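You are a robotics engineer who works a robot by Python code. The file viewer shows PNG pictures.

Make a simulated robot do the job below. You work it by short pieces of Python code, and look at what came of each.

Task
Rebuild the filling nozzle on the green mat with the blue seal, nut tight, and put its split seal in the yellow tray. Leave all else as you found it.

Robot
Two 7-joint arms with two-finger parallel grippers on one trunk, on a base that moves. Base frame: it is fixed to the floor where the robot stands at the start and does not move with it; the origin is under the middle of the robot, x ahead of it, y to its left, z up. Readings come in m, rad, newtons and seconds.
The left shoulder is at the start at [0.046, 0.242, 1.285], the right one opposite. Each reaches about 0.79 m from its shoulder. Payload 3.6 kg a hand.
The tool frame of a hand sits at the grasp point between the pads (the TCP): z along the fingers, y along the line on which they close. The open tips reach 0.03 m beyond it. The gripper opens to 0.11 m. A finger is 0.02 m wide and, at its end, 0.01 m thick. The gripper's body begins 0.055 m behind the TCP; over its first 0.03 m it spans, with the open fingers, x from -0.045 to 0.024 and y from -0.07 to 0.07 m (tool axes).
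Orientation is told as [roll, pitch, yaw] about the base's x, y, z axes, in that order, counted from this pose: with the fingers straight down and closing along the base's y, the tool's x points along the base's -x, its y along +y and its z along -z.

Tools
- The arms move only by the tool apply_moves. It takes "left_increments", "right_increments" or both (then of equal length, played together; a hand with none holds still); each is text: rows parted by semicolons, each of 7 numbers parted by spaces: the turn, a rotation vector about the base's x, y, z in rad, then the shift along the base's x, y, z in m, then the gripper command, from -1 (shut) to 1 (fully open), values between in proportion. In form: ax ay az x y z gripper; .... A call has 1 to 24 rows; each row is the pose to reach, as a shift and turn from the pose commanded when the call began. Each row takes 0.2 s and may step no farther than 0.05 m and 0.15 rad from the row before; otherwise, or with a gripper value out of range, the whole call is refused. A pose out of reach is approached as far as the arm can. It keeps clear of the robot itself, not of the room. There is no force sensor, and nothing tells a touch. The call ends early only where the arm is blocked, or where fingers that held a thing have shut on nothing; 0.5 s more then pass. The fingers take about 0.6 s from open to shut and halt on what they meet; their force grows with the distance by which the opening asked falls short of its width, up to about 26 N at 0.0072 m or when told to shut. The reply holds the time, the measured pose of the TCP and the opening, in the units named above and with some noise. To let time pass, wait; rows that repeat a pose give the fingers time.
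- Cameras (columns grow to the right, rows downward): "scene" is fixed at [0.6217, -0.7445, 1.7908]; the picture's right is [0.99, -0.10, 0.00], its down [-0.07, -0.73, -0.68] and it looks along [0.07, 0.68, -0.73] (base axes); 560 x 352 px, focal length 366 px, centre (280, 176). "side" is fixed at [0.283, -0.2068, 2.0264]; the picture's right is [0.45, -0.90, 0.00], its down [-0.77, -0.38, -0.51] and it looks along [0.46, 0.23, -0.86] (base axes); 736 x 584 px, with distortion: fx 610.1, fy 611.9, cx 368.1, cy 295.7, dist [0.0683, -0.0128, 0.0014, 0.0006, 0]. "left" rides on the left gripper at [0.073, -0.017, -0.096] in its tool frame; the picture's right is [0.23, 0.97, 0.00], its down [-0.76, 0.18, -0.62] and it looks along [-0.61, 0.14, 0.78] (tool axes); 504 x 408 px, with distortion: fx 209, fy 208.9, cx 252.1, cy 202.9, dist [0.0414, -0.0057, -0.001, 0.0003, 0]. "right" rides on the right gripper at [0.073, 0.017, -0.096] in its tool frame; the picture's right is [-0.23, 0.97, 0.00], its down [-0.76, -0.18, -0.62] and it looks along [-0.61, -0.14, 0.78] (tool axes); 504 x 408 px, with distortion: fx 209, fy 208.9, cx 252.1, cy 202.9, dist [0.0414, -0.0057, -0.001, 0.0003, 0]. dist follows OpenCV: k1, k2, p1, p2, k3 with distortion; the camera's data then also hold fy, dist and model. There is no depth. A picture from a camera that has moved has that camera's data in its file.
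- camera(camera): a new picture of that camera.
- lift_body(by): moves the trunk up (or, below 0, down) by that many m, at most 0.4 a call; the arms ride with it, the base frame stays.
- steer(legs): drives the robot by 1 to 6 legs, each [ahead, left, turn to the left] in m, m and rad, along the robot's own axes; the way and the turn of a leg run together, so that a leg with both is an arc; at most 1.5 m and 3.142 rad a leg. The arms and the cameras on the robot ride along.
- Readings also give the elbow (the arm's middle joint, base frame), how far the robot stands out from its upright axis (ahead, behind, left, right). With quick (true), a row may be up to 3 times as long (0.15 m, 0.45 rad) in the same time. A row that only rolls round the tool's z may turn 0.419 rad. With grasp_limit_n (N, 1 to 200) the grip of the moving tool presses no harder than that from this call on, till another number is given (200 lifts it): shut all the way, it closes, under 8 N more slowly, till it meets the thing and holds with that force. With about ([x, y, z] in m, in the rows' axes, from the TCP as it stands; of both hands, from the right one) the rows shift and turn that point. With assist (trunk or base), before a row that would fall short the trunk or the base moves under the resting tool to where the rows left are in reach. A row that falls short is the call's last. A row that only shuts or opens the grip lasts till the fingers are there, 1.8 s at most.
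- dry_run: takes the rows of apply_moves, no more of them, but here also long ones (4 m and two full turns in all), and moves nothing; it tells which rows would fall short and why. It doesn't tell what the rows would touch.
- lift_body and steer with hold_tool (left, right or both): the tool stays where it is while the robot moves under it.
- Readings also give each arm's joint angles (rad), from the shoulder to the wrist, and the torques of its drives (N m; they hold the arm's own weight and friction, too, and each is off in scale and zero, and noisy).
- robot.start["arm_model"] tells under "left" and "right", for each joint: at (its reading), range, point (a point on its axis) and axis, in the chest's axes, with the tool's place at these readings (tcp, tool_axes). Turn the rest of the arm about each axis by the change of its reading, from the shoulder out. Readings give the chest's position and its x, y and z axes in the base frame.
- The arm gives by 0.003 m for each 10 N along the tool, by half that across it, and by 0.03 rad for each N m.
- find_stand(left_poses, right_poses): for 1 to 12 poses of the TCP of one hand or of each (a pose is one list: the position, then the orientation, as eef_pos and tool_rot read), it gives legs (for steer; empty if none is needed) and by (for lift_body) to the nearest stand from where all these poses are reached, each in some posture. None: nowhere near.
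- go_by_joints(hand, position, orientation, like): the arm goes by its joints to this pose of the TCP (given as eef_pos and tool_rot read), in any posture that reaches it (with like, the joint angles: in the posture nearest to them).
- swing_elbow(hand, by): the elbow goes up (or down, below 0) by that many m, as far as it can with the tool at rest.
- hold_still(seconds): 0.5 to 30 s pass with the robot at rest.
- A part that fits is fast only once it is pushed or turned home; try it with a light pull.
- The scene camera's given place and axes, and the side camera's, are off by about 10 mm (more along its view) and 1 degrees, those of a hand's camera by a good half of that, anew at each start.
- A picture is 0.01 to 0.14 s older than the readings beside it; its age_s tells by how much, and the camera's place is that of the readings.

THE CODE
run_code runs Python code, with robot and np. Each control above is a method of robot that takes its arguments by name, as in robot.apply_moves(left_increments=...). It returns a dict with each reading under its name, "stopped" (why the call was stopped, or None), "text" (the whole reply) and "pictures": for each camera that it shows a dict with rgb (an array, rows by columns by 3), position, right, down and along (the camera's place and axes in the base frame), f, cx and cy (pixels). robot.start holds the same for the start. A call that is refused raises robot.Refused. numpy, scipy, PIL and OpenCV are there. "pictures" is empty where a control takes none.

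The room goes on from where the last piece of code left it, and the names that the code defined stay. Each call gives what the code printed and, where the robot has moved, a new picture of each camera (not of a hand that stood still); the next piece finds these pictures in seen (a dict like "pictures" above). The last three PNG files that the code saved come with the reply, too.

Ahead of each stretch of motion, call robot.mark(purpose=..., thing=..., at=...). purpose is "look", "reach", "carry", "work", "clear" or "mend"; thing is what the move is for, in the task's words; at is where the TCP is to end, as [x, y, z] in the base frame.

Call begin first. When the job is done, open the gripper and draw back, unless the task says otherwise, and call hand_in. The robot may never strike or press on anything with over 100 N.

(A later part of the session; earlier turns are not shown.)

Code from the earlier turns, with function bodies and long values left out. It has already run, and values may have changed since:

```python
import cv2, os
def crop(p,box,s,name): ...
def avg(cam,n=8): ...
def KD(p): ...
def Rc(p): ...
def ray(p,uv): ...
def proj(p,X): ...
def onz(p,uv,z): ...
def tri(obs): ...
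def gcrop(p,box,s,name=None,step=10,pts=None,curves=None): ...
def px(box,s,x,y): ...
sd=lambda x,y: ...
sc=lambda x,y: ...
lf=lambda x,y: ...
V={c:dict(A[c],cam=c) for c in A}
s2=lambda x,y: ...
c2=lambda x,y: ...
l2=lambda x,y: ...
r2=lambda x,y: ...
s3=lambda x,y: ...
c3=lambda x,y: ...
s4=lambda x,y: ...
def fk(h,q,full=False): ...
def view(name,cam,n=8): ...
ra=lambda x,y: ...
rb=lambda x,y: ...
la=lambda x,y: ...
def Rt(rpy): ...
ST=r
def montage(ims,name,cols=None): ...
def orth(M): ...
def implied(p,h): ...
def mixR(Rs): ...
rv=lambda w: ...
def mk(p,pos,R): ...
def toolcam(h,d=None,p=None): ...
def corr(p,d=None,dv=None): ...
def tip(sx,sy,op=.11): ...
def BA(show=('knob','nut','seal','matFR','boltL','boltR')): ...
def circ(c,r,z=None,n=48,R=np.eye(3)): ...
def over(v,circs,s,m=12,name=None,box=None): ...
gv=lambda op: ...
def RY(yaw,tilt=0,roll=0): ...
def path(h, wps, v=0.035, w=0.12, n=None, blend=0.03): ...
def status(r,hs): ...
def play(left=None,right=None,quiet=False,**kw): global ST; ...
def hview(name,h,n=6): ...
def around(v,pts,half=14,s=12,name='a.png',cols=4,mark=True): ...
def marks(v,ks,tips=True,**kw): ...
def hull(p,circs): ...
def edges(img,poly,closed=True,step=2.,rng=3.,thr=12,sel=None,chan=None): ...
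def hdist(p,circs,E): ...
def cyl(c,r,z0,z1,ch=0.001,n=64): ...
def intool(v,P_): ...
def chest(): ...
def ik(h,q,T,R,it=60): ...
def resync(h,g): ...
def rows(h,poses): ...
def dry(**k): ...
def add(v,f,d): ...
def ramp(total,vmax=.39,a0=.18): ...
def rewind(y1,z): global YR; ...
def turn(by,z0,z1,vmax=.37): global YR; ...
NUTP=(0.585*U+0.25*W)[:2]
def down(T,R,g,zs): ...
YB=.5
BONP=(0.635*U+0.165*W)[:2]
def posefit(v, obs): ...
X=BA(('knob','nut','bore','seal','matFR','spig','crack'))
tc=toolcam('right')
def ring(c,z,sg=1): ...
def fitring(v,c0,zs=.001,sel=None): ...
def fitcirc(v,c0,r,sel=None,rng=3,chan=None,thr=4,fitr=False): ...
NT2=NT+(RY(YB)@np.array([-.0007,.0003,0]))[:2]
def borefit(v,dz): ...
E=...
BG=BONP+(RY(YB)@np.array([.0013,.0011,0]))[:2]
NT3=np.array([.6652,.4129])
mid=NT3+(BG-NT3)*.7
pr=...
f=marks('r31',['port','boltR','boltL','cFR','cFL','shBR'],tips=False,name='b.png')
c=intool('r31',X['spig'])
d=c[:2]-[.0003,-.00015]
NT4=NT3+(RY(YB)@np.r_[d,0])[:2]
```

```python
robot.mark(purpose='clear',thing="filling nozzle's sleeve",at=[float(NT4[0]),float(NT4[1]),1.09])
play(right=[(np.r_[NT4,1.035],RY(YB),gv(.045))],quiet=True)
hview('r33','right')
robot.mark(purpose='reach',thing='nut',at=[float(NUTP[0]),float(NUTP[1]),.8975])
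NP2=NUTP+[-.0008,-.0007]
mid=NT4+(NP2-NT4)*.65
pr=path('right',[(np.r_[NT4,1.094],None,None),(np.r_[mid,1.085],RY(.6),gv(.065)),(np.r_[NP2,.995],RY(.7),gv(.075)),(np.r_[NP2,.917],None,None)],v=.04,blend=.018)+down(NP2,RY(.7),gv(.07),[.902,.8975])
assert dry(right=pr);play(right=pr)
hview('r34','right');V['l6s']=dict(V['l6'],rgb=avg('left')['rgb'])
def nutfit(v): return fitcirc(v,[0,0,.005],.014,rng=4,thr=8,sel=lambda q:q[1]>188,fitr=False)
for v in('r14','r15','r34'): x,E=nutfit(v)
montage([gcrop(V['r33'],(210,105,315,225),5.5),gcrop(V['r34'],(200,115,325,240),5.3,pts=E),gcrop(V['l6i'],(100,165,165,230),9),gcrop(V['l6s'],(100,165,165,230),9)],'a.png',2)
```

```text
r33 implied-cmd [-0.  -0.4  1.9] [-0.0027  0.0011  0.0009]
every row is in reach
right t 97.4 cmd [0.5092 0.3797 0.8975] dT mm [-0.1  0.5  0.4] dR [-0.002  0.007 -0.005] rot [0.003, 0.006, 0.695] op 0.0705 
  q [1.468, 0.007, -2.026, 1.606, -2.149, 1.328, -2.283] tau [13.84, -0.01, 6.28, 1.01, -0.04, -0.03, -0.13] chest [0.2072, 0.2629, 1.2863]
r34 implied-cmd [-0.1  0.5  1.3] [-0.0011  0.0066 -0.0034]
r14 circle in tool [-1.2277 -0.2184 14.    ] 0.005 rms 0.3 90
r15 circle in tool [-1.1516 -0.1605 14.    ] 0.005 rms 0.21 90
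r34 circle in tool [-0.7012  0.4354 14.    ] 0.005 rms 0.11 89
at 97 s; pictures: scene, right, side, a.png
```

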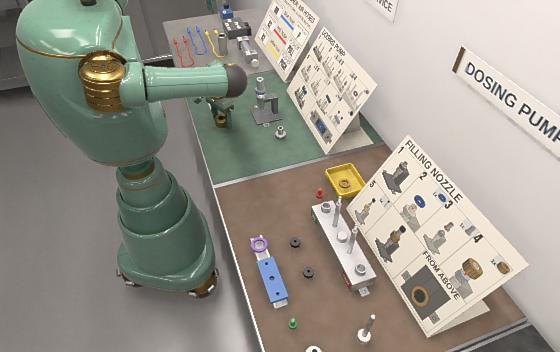

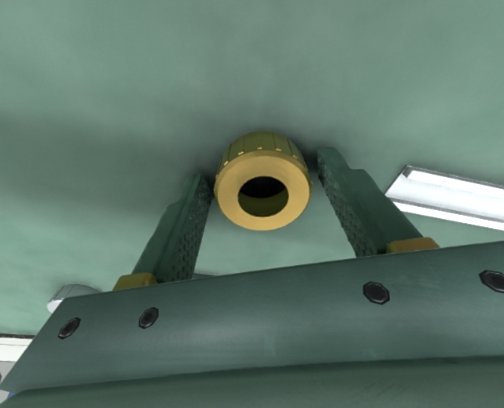

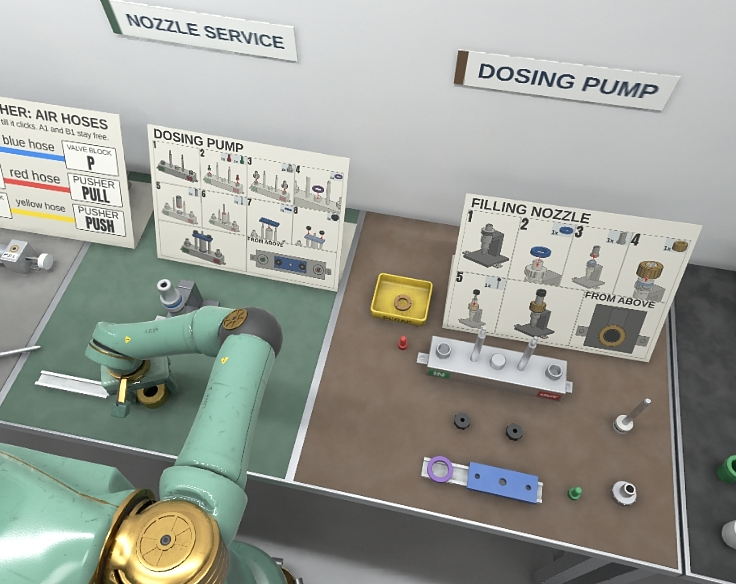

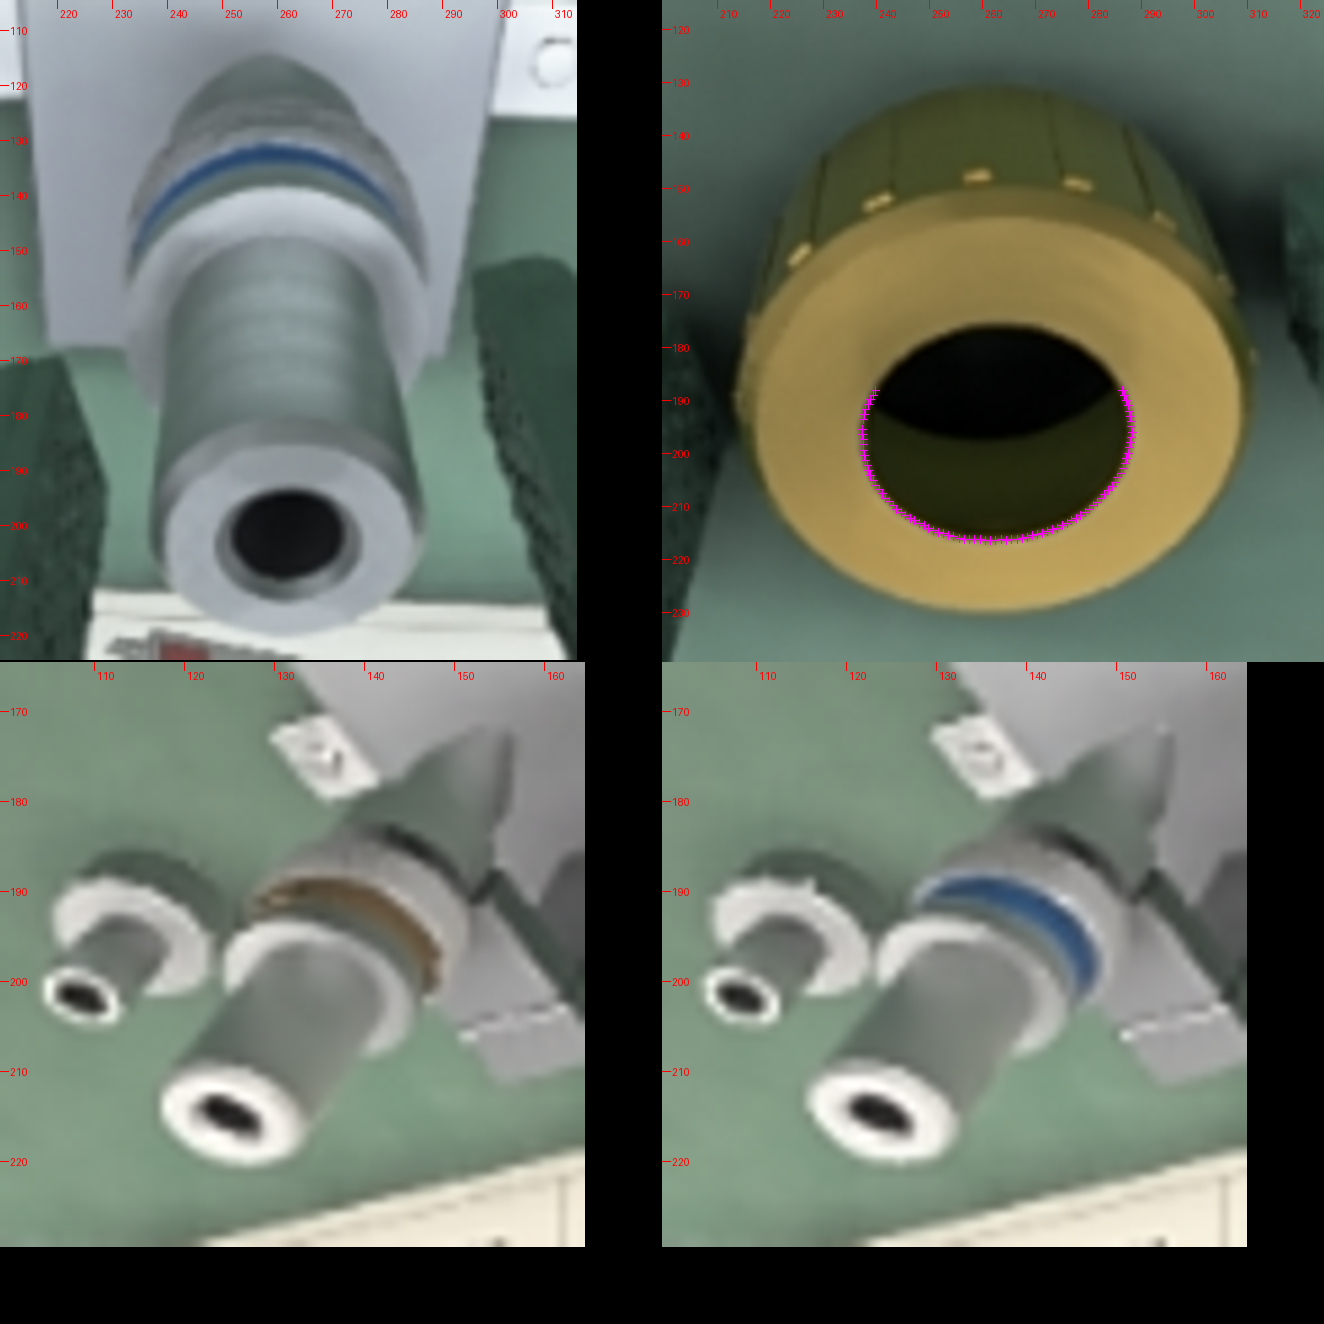

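```python
NG=NP2+(RY(.7)@np.array([-.0006,.0005,0]))[:2];YR=.7
play(right=[(np.r_[NG,.8975],RY(YR),gv(.063)),(np.r_[NG,.8975],RY(YR),-1)])
assert .051<ST['right_opening']<.056
NT5=np.array([.6651,.4126])
robot.mark(purpose='carry',thing='nut',at=[float(NT5[0]),float(NT5[1]),1.008])
mid=NT5+(NG-NT5)*.6
pr=path('right',[(np.r_[NG,1.0],None,None),(np.r_[mid,1.095],None,None),(np.r_[NT5,1.102],None,None),(np.r_[NT5,1.075],None,None)],v=.033,blend=.016)+down(NT5,RY(YR),-1,[1.064,1.056,1.053])
assert dry(right=pr);play(right=pr)
hview('r35','right');V['l6t']=dict(V['l6'],rgb=avg('left')['rgb'])
x,E=nutfit('r35')
montage([gcrop(V['r35'],(200,105,325,240),7,pts=E),gcrop(V['l6t'],(100,165,165,230),9)],'a.png',2)
f=marks('r35',['port','boltR','boltL','cFR','cFL','shBR'],tips=False,name='b.png')
```

```text
right t 98.5 cmd [0.5093 0.3804 0.8975] dT mm [1.  1.4 0. ] dR [-0.005 -0.    -0.003] rot [-0.004, 0.003, 0.697] op 0.0537 
  q [1.47, -0.002, -2.03, 1.6, -2.154, 1.332, -2.276] tau [14.03, -0.57, 6.78, 0.49, 0.1, 0.03, -0.19] chest [0.2074, 0.2629, 1.2862]
every row is in reach
right t 101.9 cmd [0.6651 0.4126 1.053 ] dT mm [ 2.3 -0.1 -0.9] dR [-0.005  0.001 -0.002] rot [-0.003, 0.004, 0.698] op 0.0537 
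  q [1.74, -0.038, -1.892, 1.11, -1.803, 1.587, -2.962] tau [18.27, 1.64, 6.32, -1.6, 0.04, 0.06, -0.1] chest [0.2075, 0.263, 1.2866]
r35 implied-cmd [ 0.5  0.3 -0.8] [-0.004   0.0023 -0.0031]
r35 circle in tool [-0.773 -0.147 14.   ] 0.005 rms 0.26 88
at 102 s; pictures: scene, right, side, a.png, b.png
```

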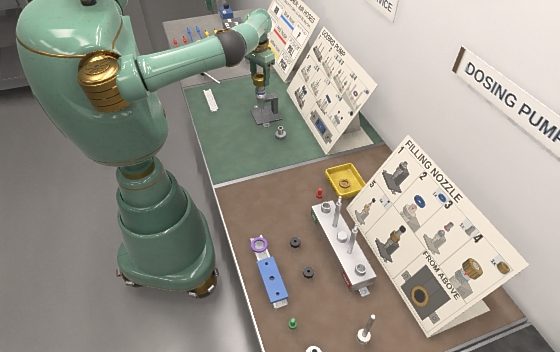

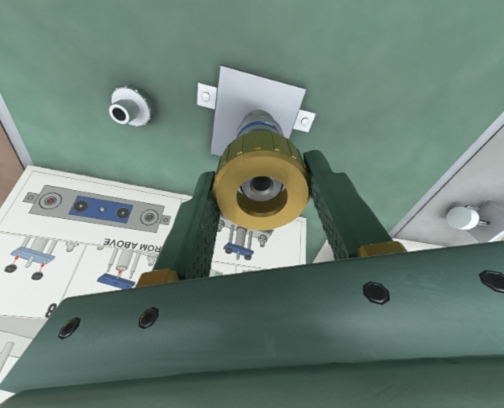

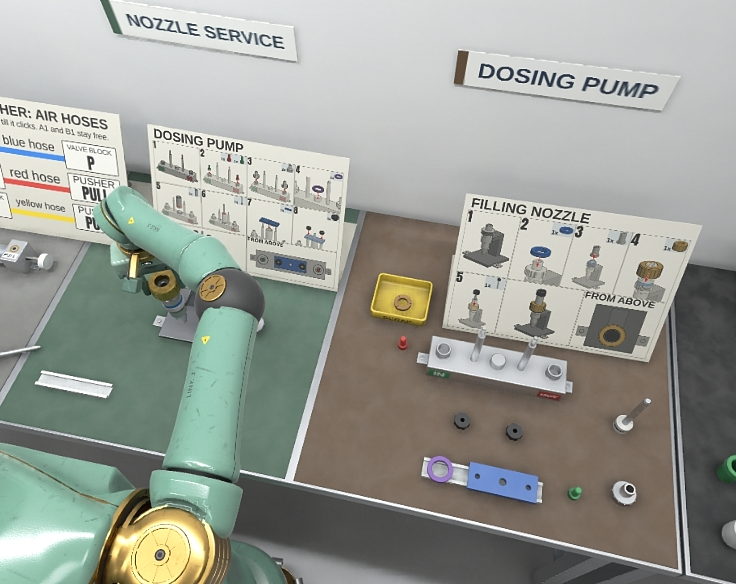

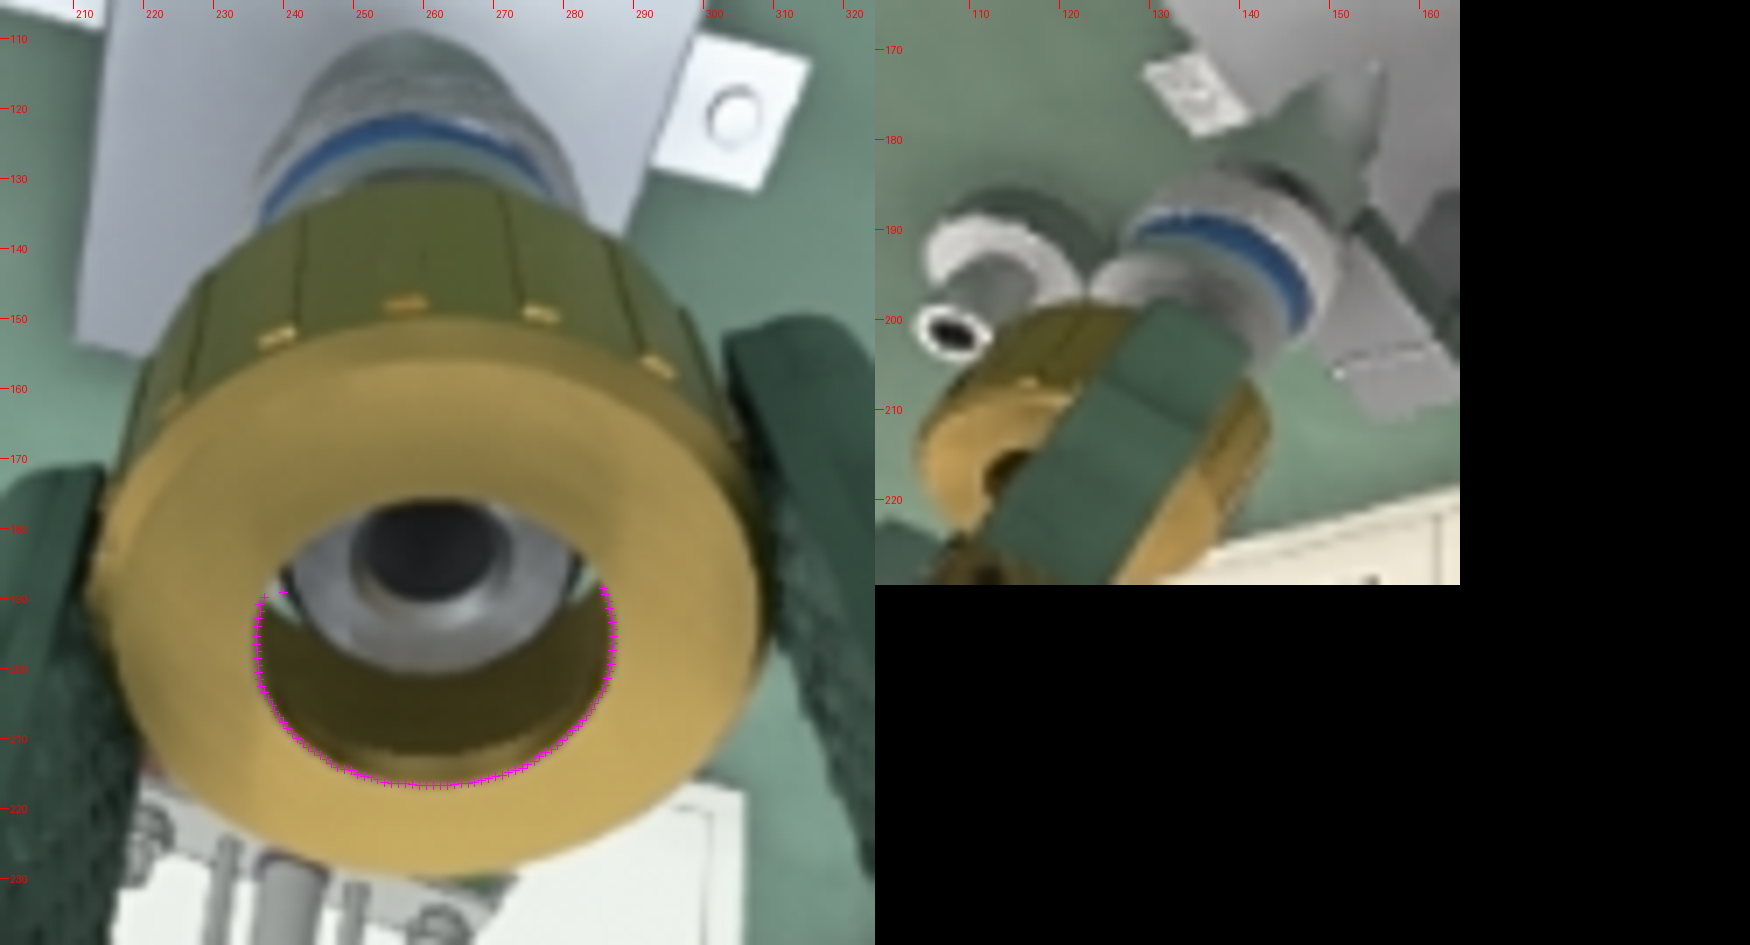

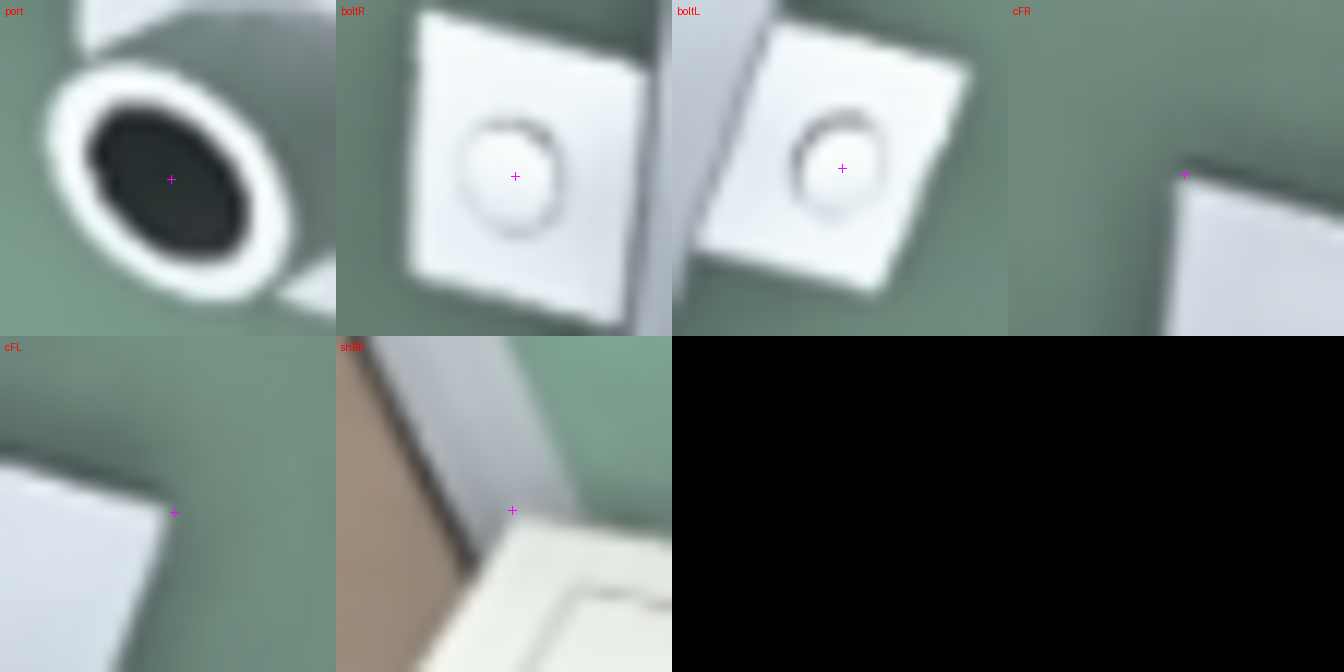

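```python
b=onz(tc,(260.9,184.3),.0168);print(b,intool('r35',X['spig']))
d=b[:2]-[-.0006,-.00015]; assert np.abs(d).max()<.0015
NT6=NT5+(RY(YR)@np.r_[d,0])[:2];print(NT6)
play(right=down(NT6,RY(YR),-1,[1.049,1.045,1.040,1.033,1.025,1.018,1.013,1.010,1.0075]))
hview('r36','right');V['l6u']=dict(V['l6'],rgb=avg('left')['rgb'])
montage([gcrop(V['r12'],(180,110,350,280),4),gcrop(V['r36'],(180,110,350,280),4),gcrop(V['l6f'],(95,150,180,235),8),gcrop(V['l6u'],(95,150,180,235),8)],'a.png',2)
```

```text
[0.0007 0.0002 0.0168] [0.     0.0004 0.0569]
[0.6639 0.412 ]
right t 104.0 cmd [0.6639 0.412  1.0075] dT mm [0.9 0.7 2.8] dR [-0.004 -0.    -0.002] rot [-0.003, 0.002, 0.698] op 0.0538 
  q [1.658, -0.056, -1.92, 1.073, -1.827, 1.517, -2.937] tau [14.53, -0.79, 5.51, -0.18, 0.86, 0.44, -0.06] chest [0.2073, 0.2627, 1.2867]
r36 implied-cmd [1.  0.4 2.2] [-0.0038  0.0004 -0.0053]
at 104 s; pictures: scene, right, side, a.png
```

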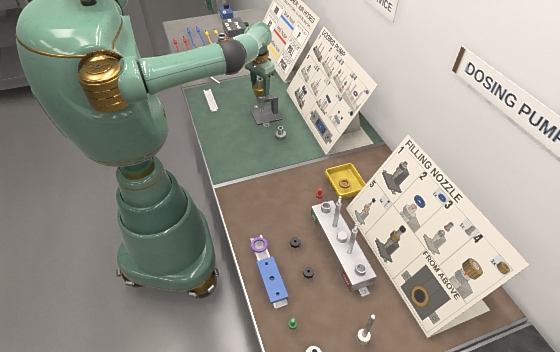

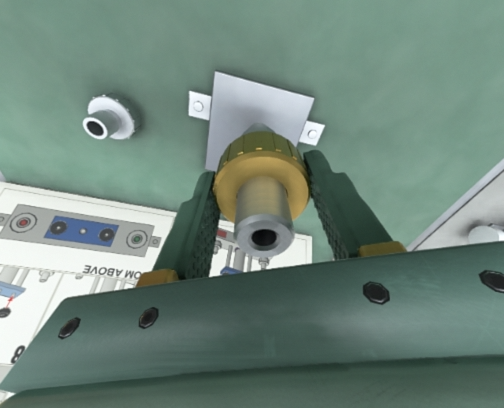

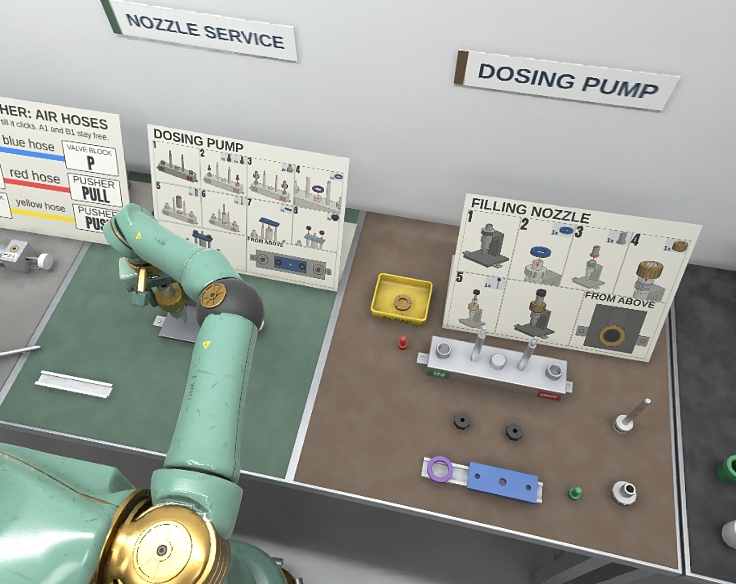

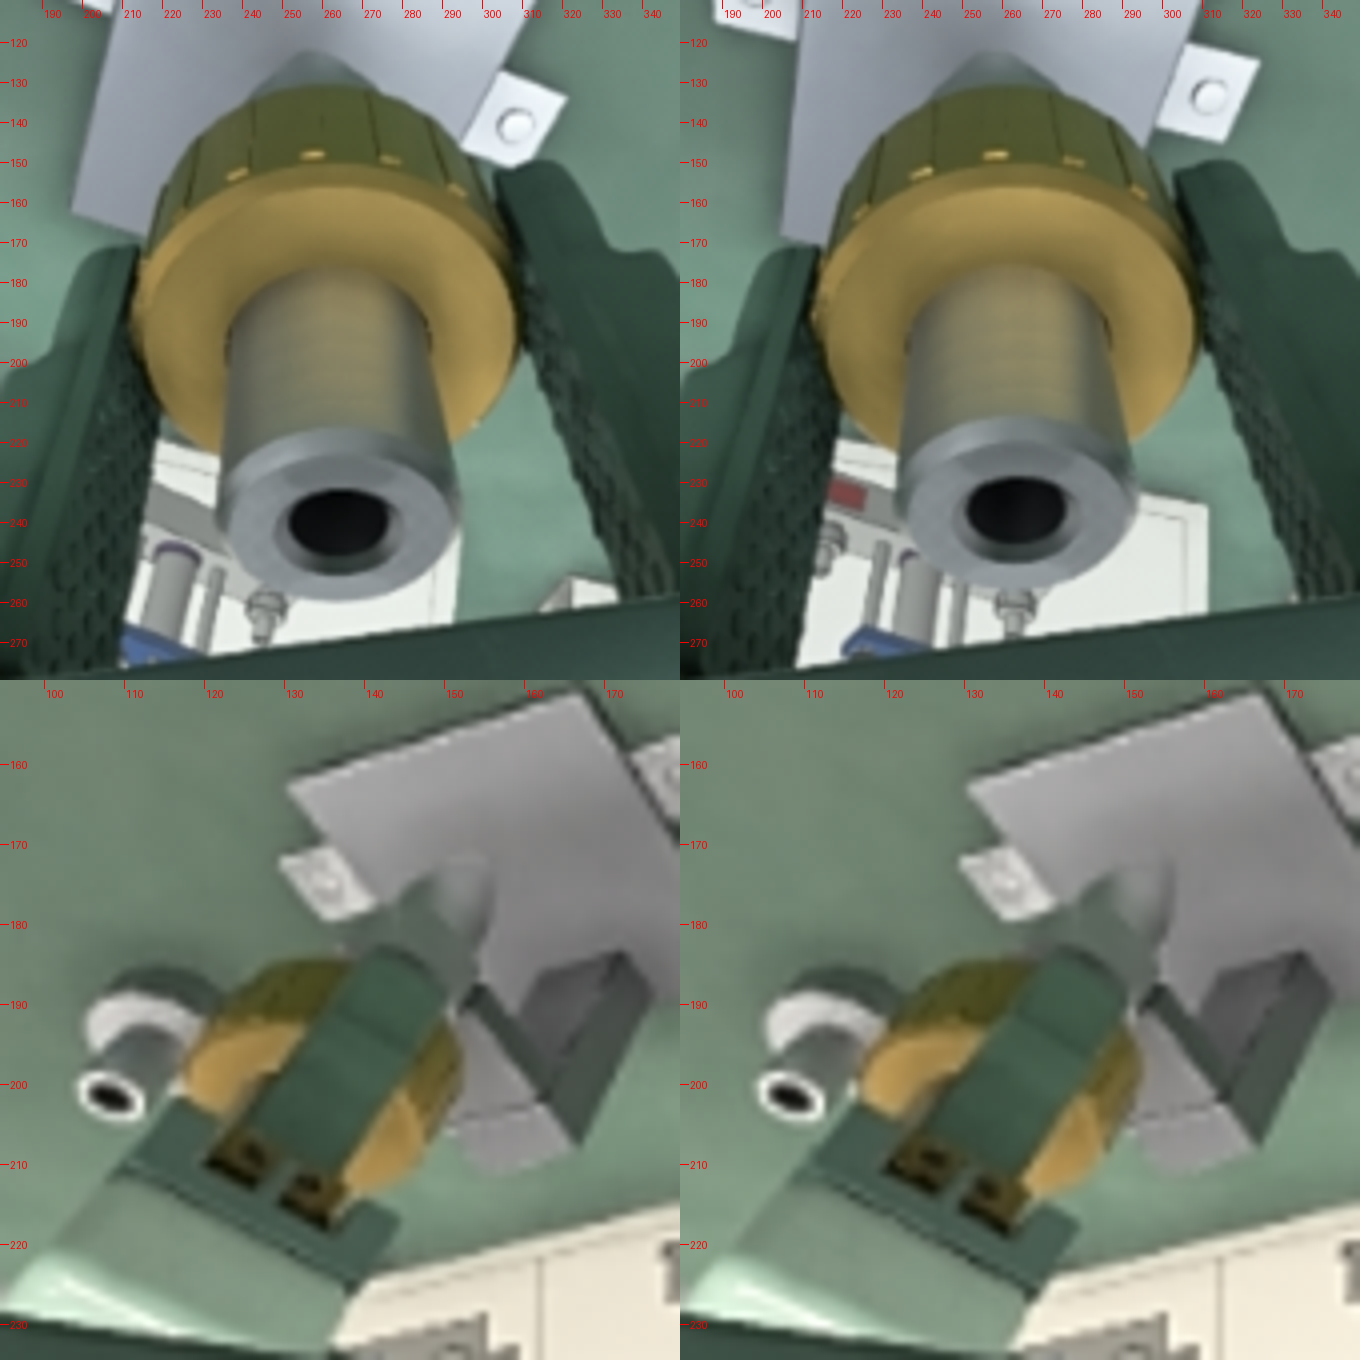

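```python
NR=np.array([.6650,.4127])
robot.mark(purpose='work',thing='nut',at=[float(NR[0]),float(NR[1]),1.002])
turn(-6.2,1.0078,1.0058)
hview('r37','right');V['l6v']=dict(V['l6'],rgb=avg('left')['rgb'])
montage([gcrop(V['r36'],(180,110,350,280),4),gcrop(V['r37'],(180,110,350,280),4),gcrop(V['l6u'],(95,150,180,235),8),gcrop(V['l6v'],(95,150,180,235),8)],'a.png',2)
def stick(v):
    # image gap between the nut's top edge and the bore's centre: grows as the nut goes down
    g=V[v]['rgb'].astype(float); sub=g[215:275,245:285].mean(2); m=sub<(sub.min()+22)
    n,lab=cv2.connectedComponents(m.astype(np.uint8)); i=lab[np.unravel_index(np.argmin(cv2.blur(sub,(7,7))),sub.shape)]
    ys,xs=np.nonzero(lab==i); bv=ys.mean()+215
    x,E=fitcirc(v,[0,0,.005],.025,rng=3,thr=2,sel=lambda q:q[1]<185)
    return round(bv,2),round(xs.mean()+245,2),round(float(proj(tc,[x[0],x[1],.005])[0,1]),2)
for v in ['r4','r5','r6','r7','r9','r11','r12','r36','r37']:
    a=stick(v);print('   ',a,round(a[0]-a[2],2))
```

```text
every row is in reach
right t 107.9 cmd [0.665  0.4127 1.0058] dT mm [1.1 0.4 1.5] dR [-0.003  0.     0.004] rot [-0.002, 0.002, 0.787] op 0.0538 
  q [1.321, -0.037, -1.325, 1.073, -2.642, 2.004, 2.995] tau [14.8, -2.13, 4.93, 2.0, 0.2, 0.11, -0.11] chest [0.2065, 0.262, 1.2862]
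r37 implied-cmd [ 0.3 -0.8  3.2] [-0.0046  0.0001  0.002 ]
r4 circle in tool [-1.2925 -0.0931 25.    ] 0.005 rms 0.46 110
    (np.float64(252.96), np.float64(265.18), 198.83) 54.13
r5 circle in tool [ 1.6416 -0.1899 25.    ] 0.005 rms 0.45 82
    (np.float64(250.77), np.float64(265.28), 194.7) 56.07
r6 circle in tool [-1.3333 -0.0971 25.    ] 0.005 rms 0.49 111
    (np.float64(249.19), np.float64(264.91), 198.89) 50.3
r7 circle in tool [-0.5612 -0.0423 25.    ] 0.005 rms 0.3 112
    (np.float64(246.8), np.float64(264.71), 197.79) 49.01
r9 circle in tool [-0.5945 -0.0782 25.    ] 0.005 rms 0.34 111
    (np.float64(243.22), np.float64(264.37), 197.85) 45.37
r11 circle in tool [ 0.4932 -2.0704 25.    ] 0.005 rms 0.75 61
    (np.float64(241.69), np.float64(264.81), 196.94) 44.75
r12 circle in tool [-0.5295 -0.045  25.    ] 0.005 rms 0.25 111
    (np.float64(240.15), np.float64(264.19), 197.74) 42.41
r36 circle in tool [-0.6032 -0.0374 25.    ] 0.005 rms 0.2 106
    (np.float64(237.03), np.float64(263.66), 197.85) 39.18
r37 circle in tool [-0.5717 -0.073  25.    ] 0.005 rms 0.25 112
    (np.float64(240.65), np.float64(264.18), 197.81) 42.84
at 108 s; pictures: scene, right, side, a.png
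```

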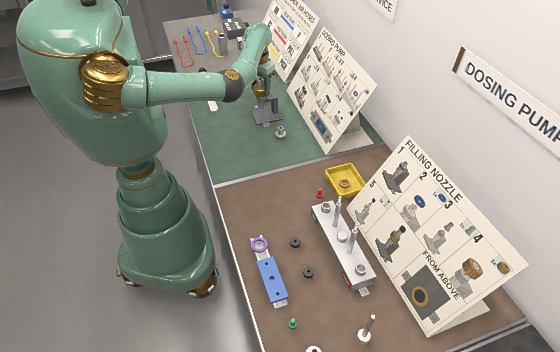

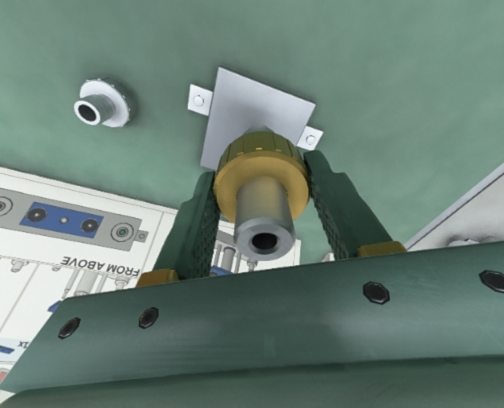

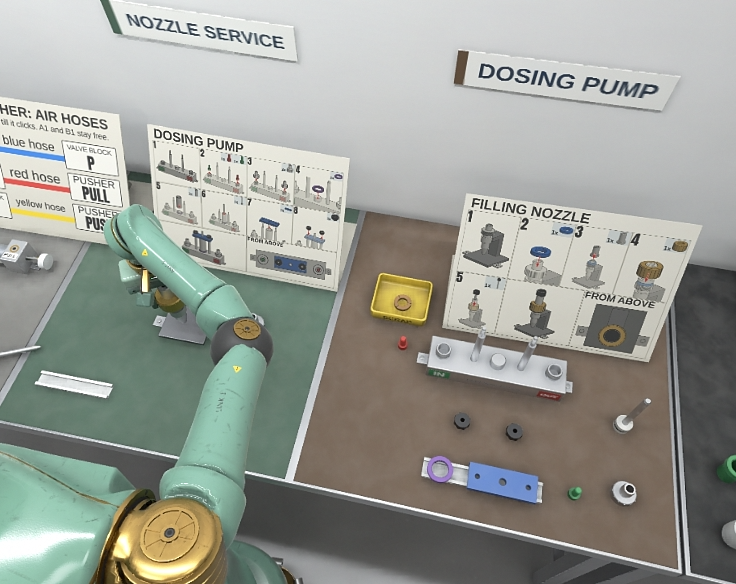

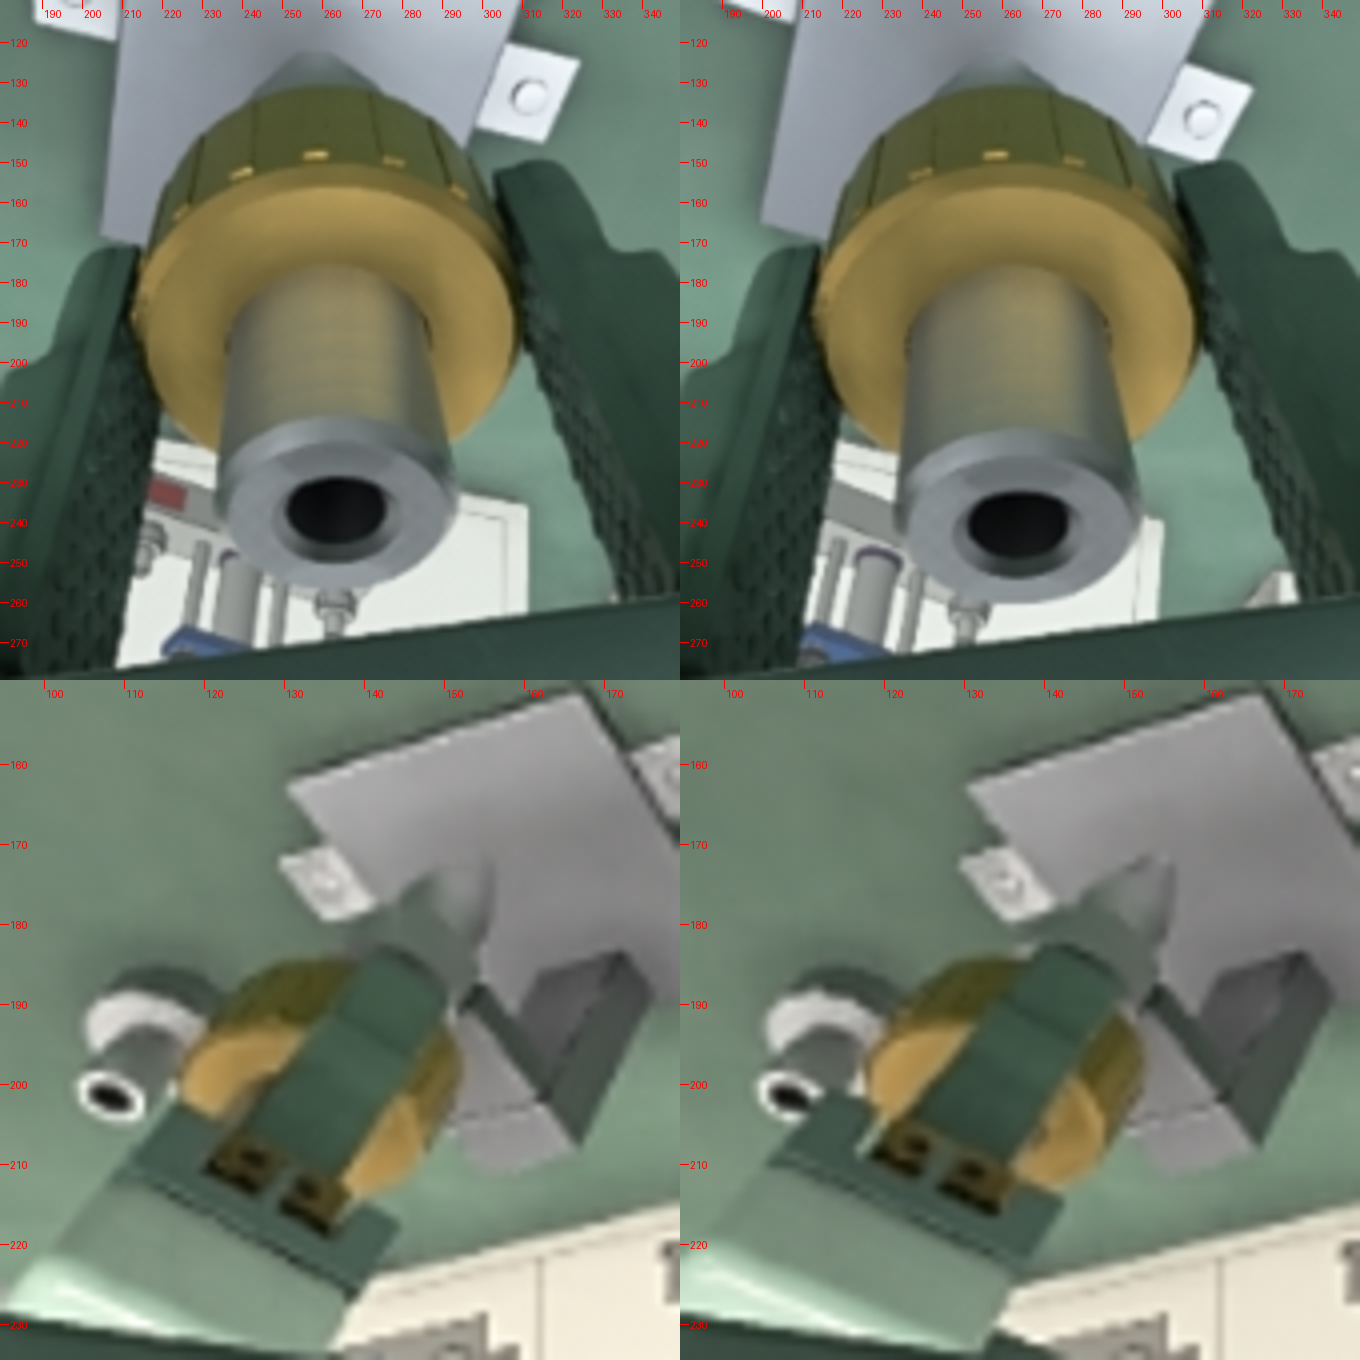

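```python
rewind(.7,1.0075);hview('r38','right')
turn(-6.2,1.007,1.0045);hview('r39','right')
assert abs(ST['right_joint torques'][6]+.12)<.3
rewind(.7,1.005);hview('r40','right')
turn(-6.2,1.0047,1.0022);hview('r41','right')
V['l6w']=dict(V['l6'],rgb=avg('left')['rgb'])
for v in ['r38','r39','r40','r41']:
    a=stick(v);print('   ',a,round(a[0]-a[2],2))
montage([gcrop(V['r40'],(180,110,350,280),4),gcrop(V['r41'],(180,110,350,280),4),gcrop(V['l6a'],(95,150,180,235),8),gcrop(V['l6w'],(95,150,180,235),8)],'a.png',2)
```

```text
every row is in reach
right t 112.7 cmd [0.665  0.4127 1.0075] dT mm [ 1.3  0.5 -0.6] dR [0.004 0.    0.002] rot [0.003, -0.002, 0.702] op 0.0532 
  q [1.669, -0.058, -1.944, 1.077, -1.796, 1.487, -2.932] tau [17.45, 0.5, 6.64, -0.76, 0.36, -0.05, -0.09] chest [0.2065, 0.2622, 1.2858]
r38 implied-cmd [ 0.5 -0.9  1.7] [0.0039 0.0008 0.0008]
every row is in reach
right t 116.7 cmd [0.665  0.4127 1.0045] dT mm [-0.7  0.3  1.6] dR [-0.001  0.003 -0.002] rot [0.001, 0.003, 0.781] op 0.0532 
  q [1.325, -0.038, -1.342, 1.063, -2.615, 1.981, 3.009] tau [14.36, -2.52, 5.05, 2.21, 0.35, 0.24, -0.08] chest [0.2061, 0.2621, 1.2857]
r39 implied-cmd [ 0.8 -0.5  1.1] [-0.0027  0.0019 -0.0016]
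every row is in reach
right t 121.9 cmd [0.665  0.4127 1.005 ] dT mm [1.2 0.5 0.8] dR [0.    0.    0.002] rot [0.0, 0.0, 0.702] op 0.0524 
  q [1.674, -0.061, -1.957, 1.075, -1.78, 1.477, -2.93] tau [17.56, 0.61, 6.37, -0.8, 0.31, -0.07, -0.1] chest [0.207, 0.2623, 1.2851]
r40 implied-cmd [-0.1  1.3 -0.3] [ 0.0008 -0.0002  0.0008]
every row is in reach
right t 125.9 cmd [0.665  0.4127 1.0022] dT mm [1.6 1.6 0.6] dR [-0.004  0.    -0.005] rot [-0.003, 0.003, 0.778] op 0.0528 
  q [1.33, -0.038, -1.354, 1.061, -2.602, 1.97, 3.019] tau [15.45, -2.43, 5.52, 2.81, 0.34, 0.19, -0.1] chest [0.2067, 0.2621, 1.2855]
r41 implied-cmd [ 1.6 -0.3  1.3] [-0.0048  0.0013 -0.005 ]
r38 circle in tool [-0.5232 -0.0345 25.    ] 0.005 rms 0.27 106
    (np.float64(241.09), np.float64(264.39), 197.73) 43.36
r39 circle in tool [-0.4665 -0.0605 25.    ] 0.005 rms 0.31 113
    (np.float64(244.44), np.float64(264.65), 197.66) 46.78
r40 circle in tool [-0.6034 -0.0221 25.    ] 0.005 rms 0.36 113
    (np.float64(245.87), np.float64(264.56), 197.84) 48.03
r41 circle in tool [-0.5475 -0.092  25.    ] 0.005 rms 0.35 113
    (np.float64(249.36), np.float64(264.71), 197.78) 51.58
at 126 s; pictures: scene, right, side, a.png
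```

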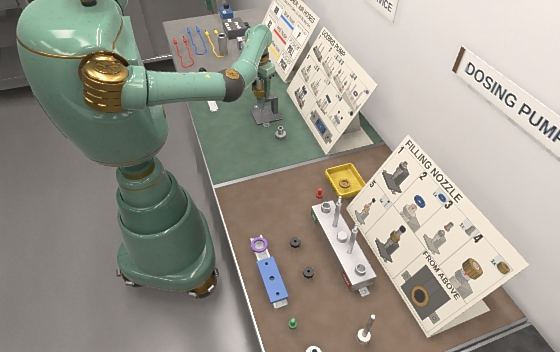

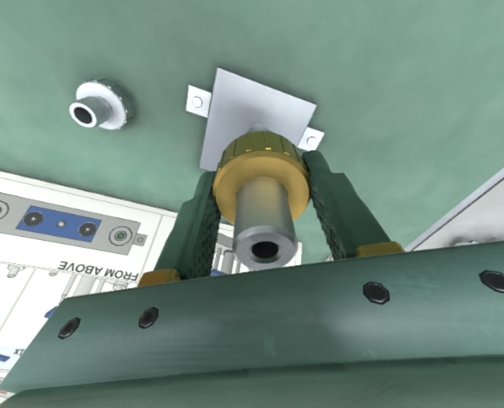

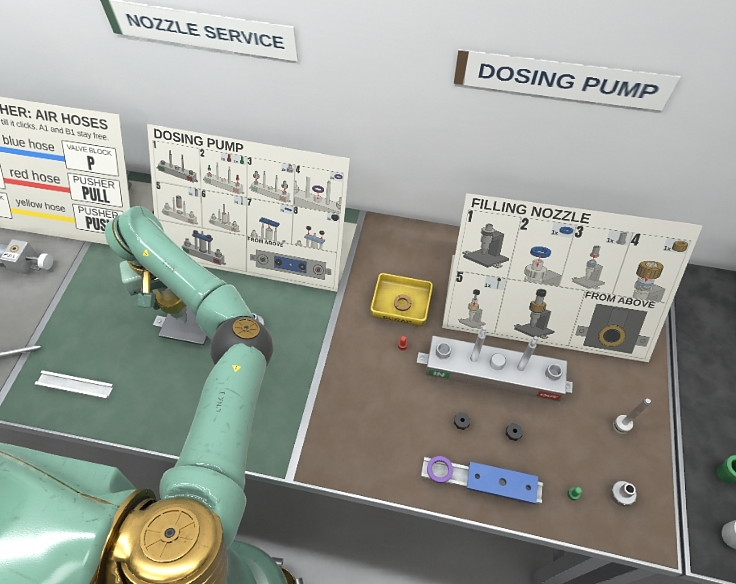

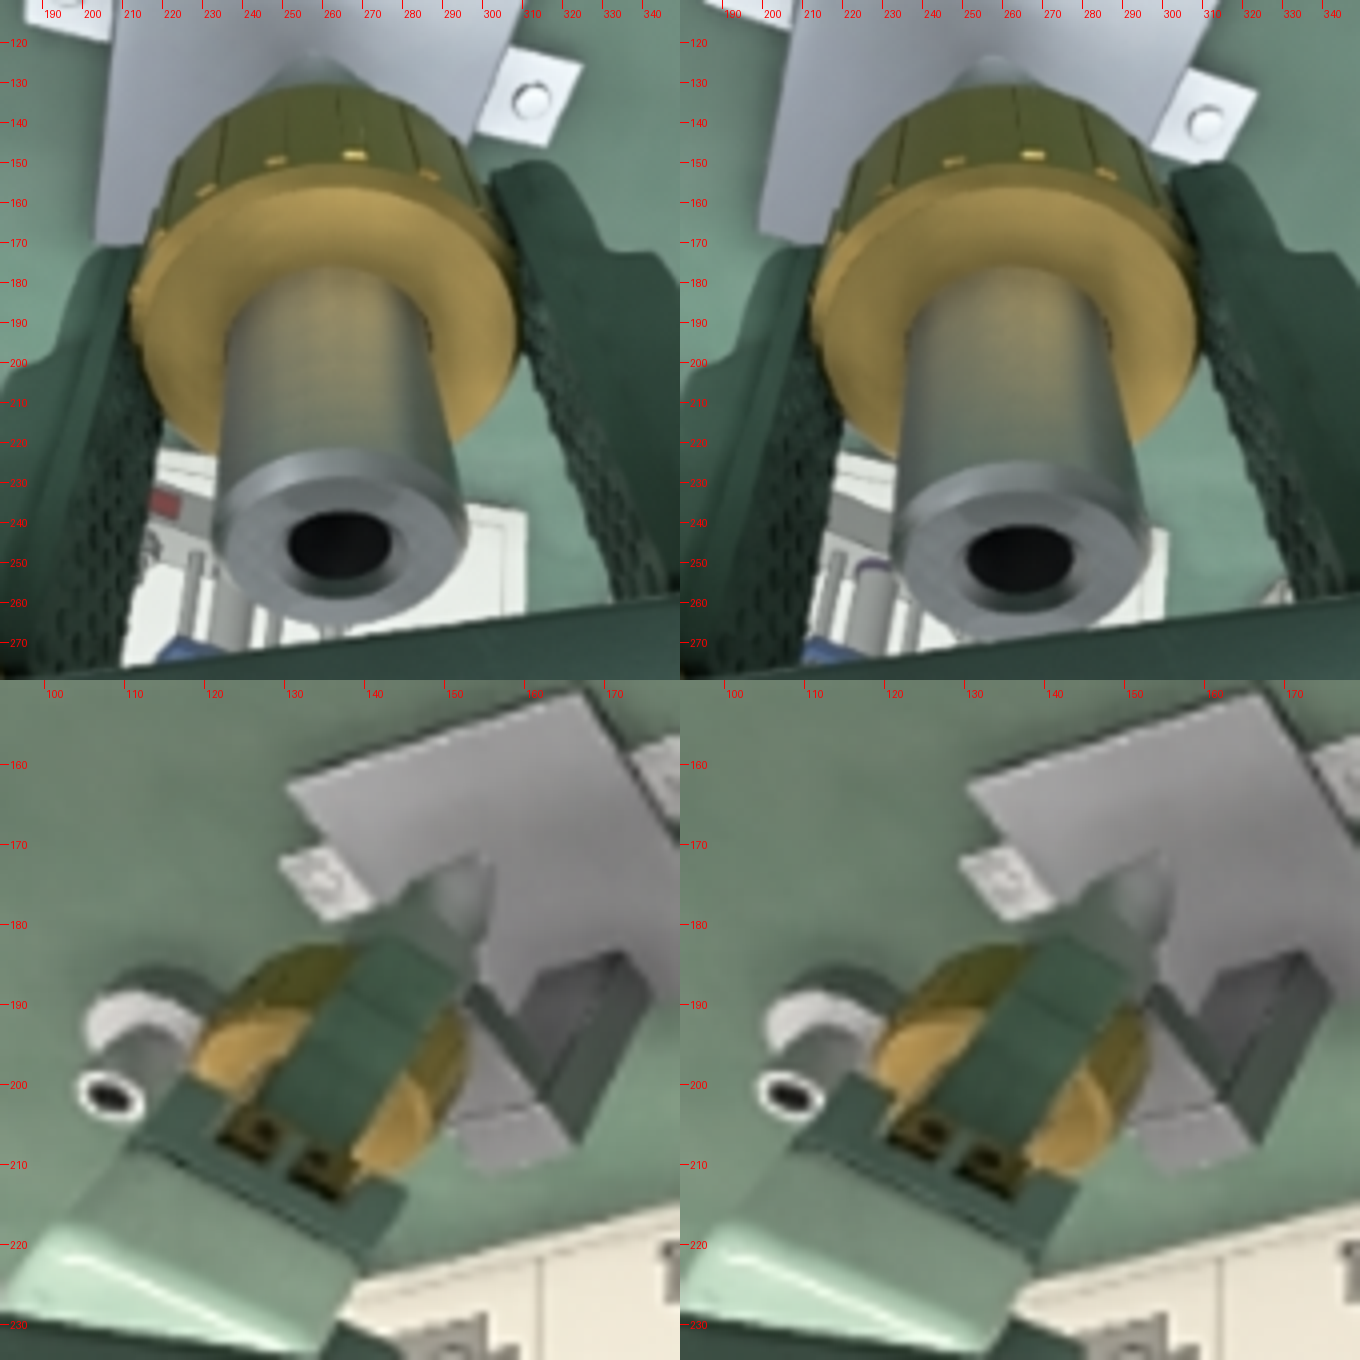

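```python
rewind(-.9,1.003);hview('r42','right')
turn(-2.6,1.0028,1.0018);hview('r43','right')
k=0
while abs(ST['right_joint torques'][6]+.12)<.3 and YR>-5.1:
    YR-=.4;k+=1
    play(right=[(np.r_[NR,1.0016],RY(YR+.2),-1),(np.r_[NR,1.0016],RY(YR),-1)])
hview('r44','right');print(YR,k)
for v in ['r42','r43','r44']:
    a=stick(v);print('   ',a,round(a[0]-a[2],2))
montage([gcrop(V[v],(195,115,330,280),4.5) for v in('r42','r43','r44')],'a.png',3)
```

```text
every row is in reach
right t 130.2 cmd [0.665  0.4127 1.003 ] dT mm [ 1.3  1.3 -0.6] dR [-0.    -0.001  0.004] rot [0.001, -0.001, -0.896] op 0.0528 
  q [1.618, -0.044, -1.866, 1.075, -1.908, 1.546, -1.347] tau [17.41, -0.07, 6.54, 0.12, 0.24, -0.18, -0.05] chest [0.207, 0.2623, 1.2854]
r42 implied-cmd [ 0.4  0.  -0.1] [-0.0004 -0.0014  0.0011]
every row is in reach
right t 132.6 cmd [0.665  0.4127 1.0018] dT mm [1.2 1.3 1.2] dR [-0.001 -0.002  0.014] rot [0.0, 0.002, 2.797] op 0.0535 
  q [1.47, -0.023, -1.614, 1.065, -2.246, 1.749, 1.154] tau [16.62, 0.15, 5.88, 0.92, 0.06, -0.14, 0.2] chest [0.2068, 0.2616, 1.2859]
r43 implied-cmd [0.1 0.8 0.6] [-0.0007 -0.0008  0.0091]
r44 implied-cmd [0.1 0.8 0.6] [-0.0007 -0.0008  0.0091]
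-3.5 0
r42 circle in tool [-1.2146 -0.0354 25.    ] 0.005 rms 0.49 108
    (np.float64(252.29), np.float64(263.83), 198.7) 53.59
r43 circle in tool [-1.4546 -0.0458 25.    ] 0.005 rms 0.33 111
    (np.float64(251.62), np.float64(265.46), 199.04) 52.58
r44 circle in tool [-1.446  -0.0336 25.    ] 0.005 rms 0.34 109
    (np.float64(251.44), np.float64(265.44), 199.03) 52.41
at 133 s; pictures: scene, right, side, a.png
```

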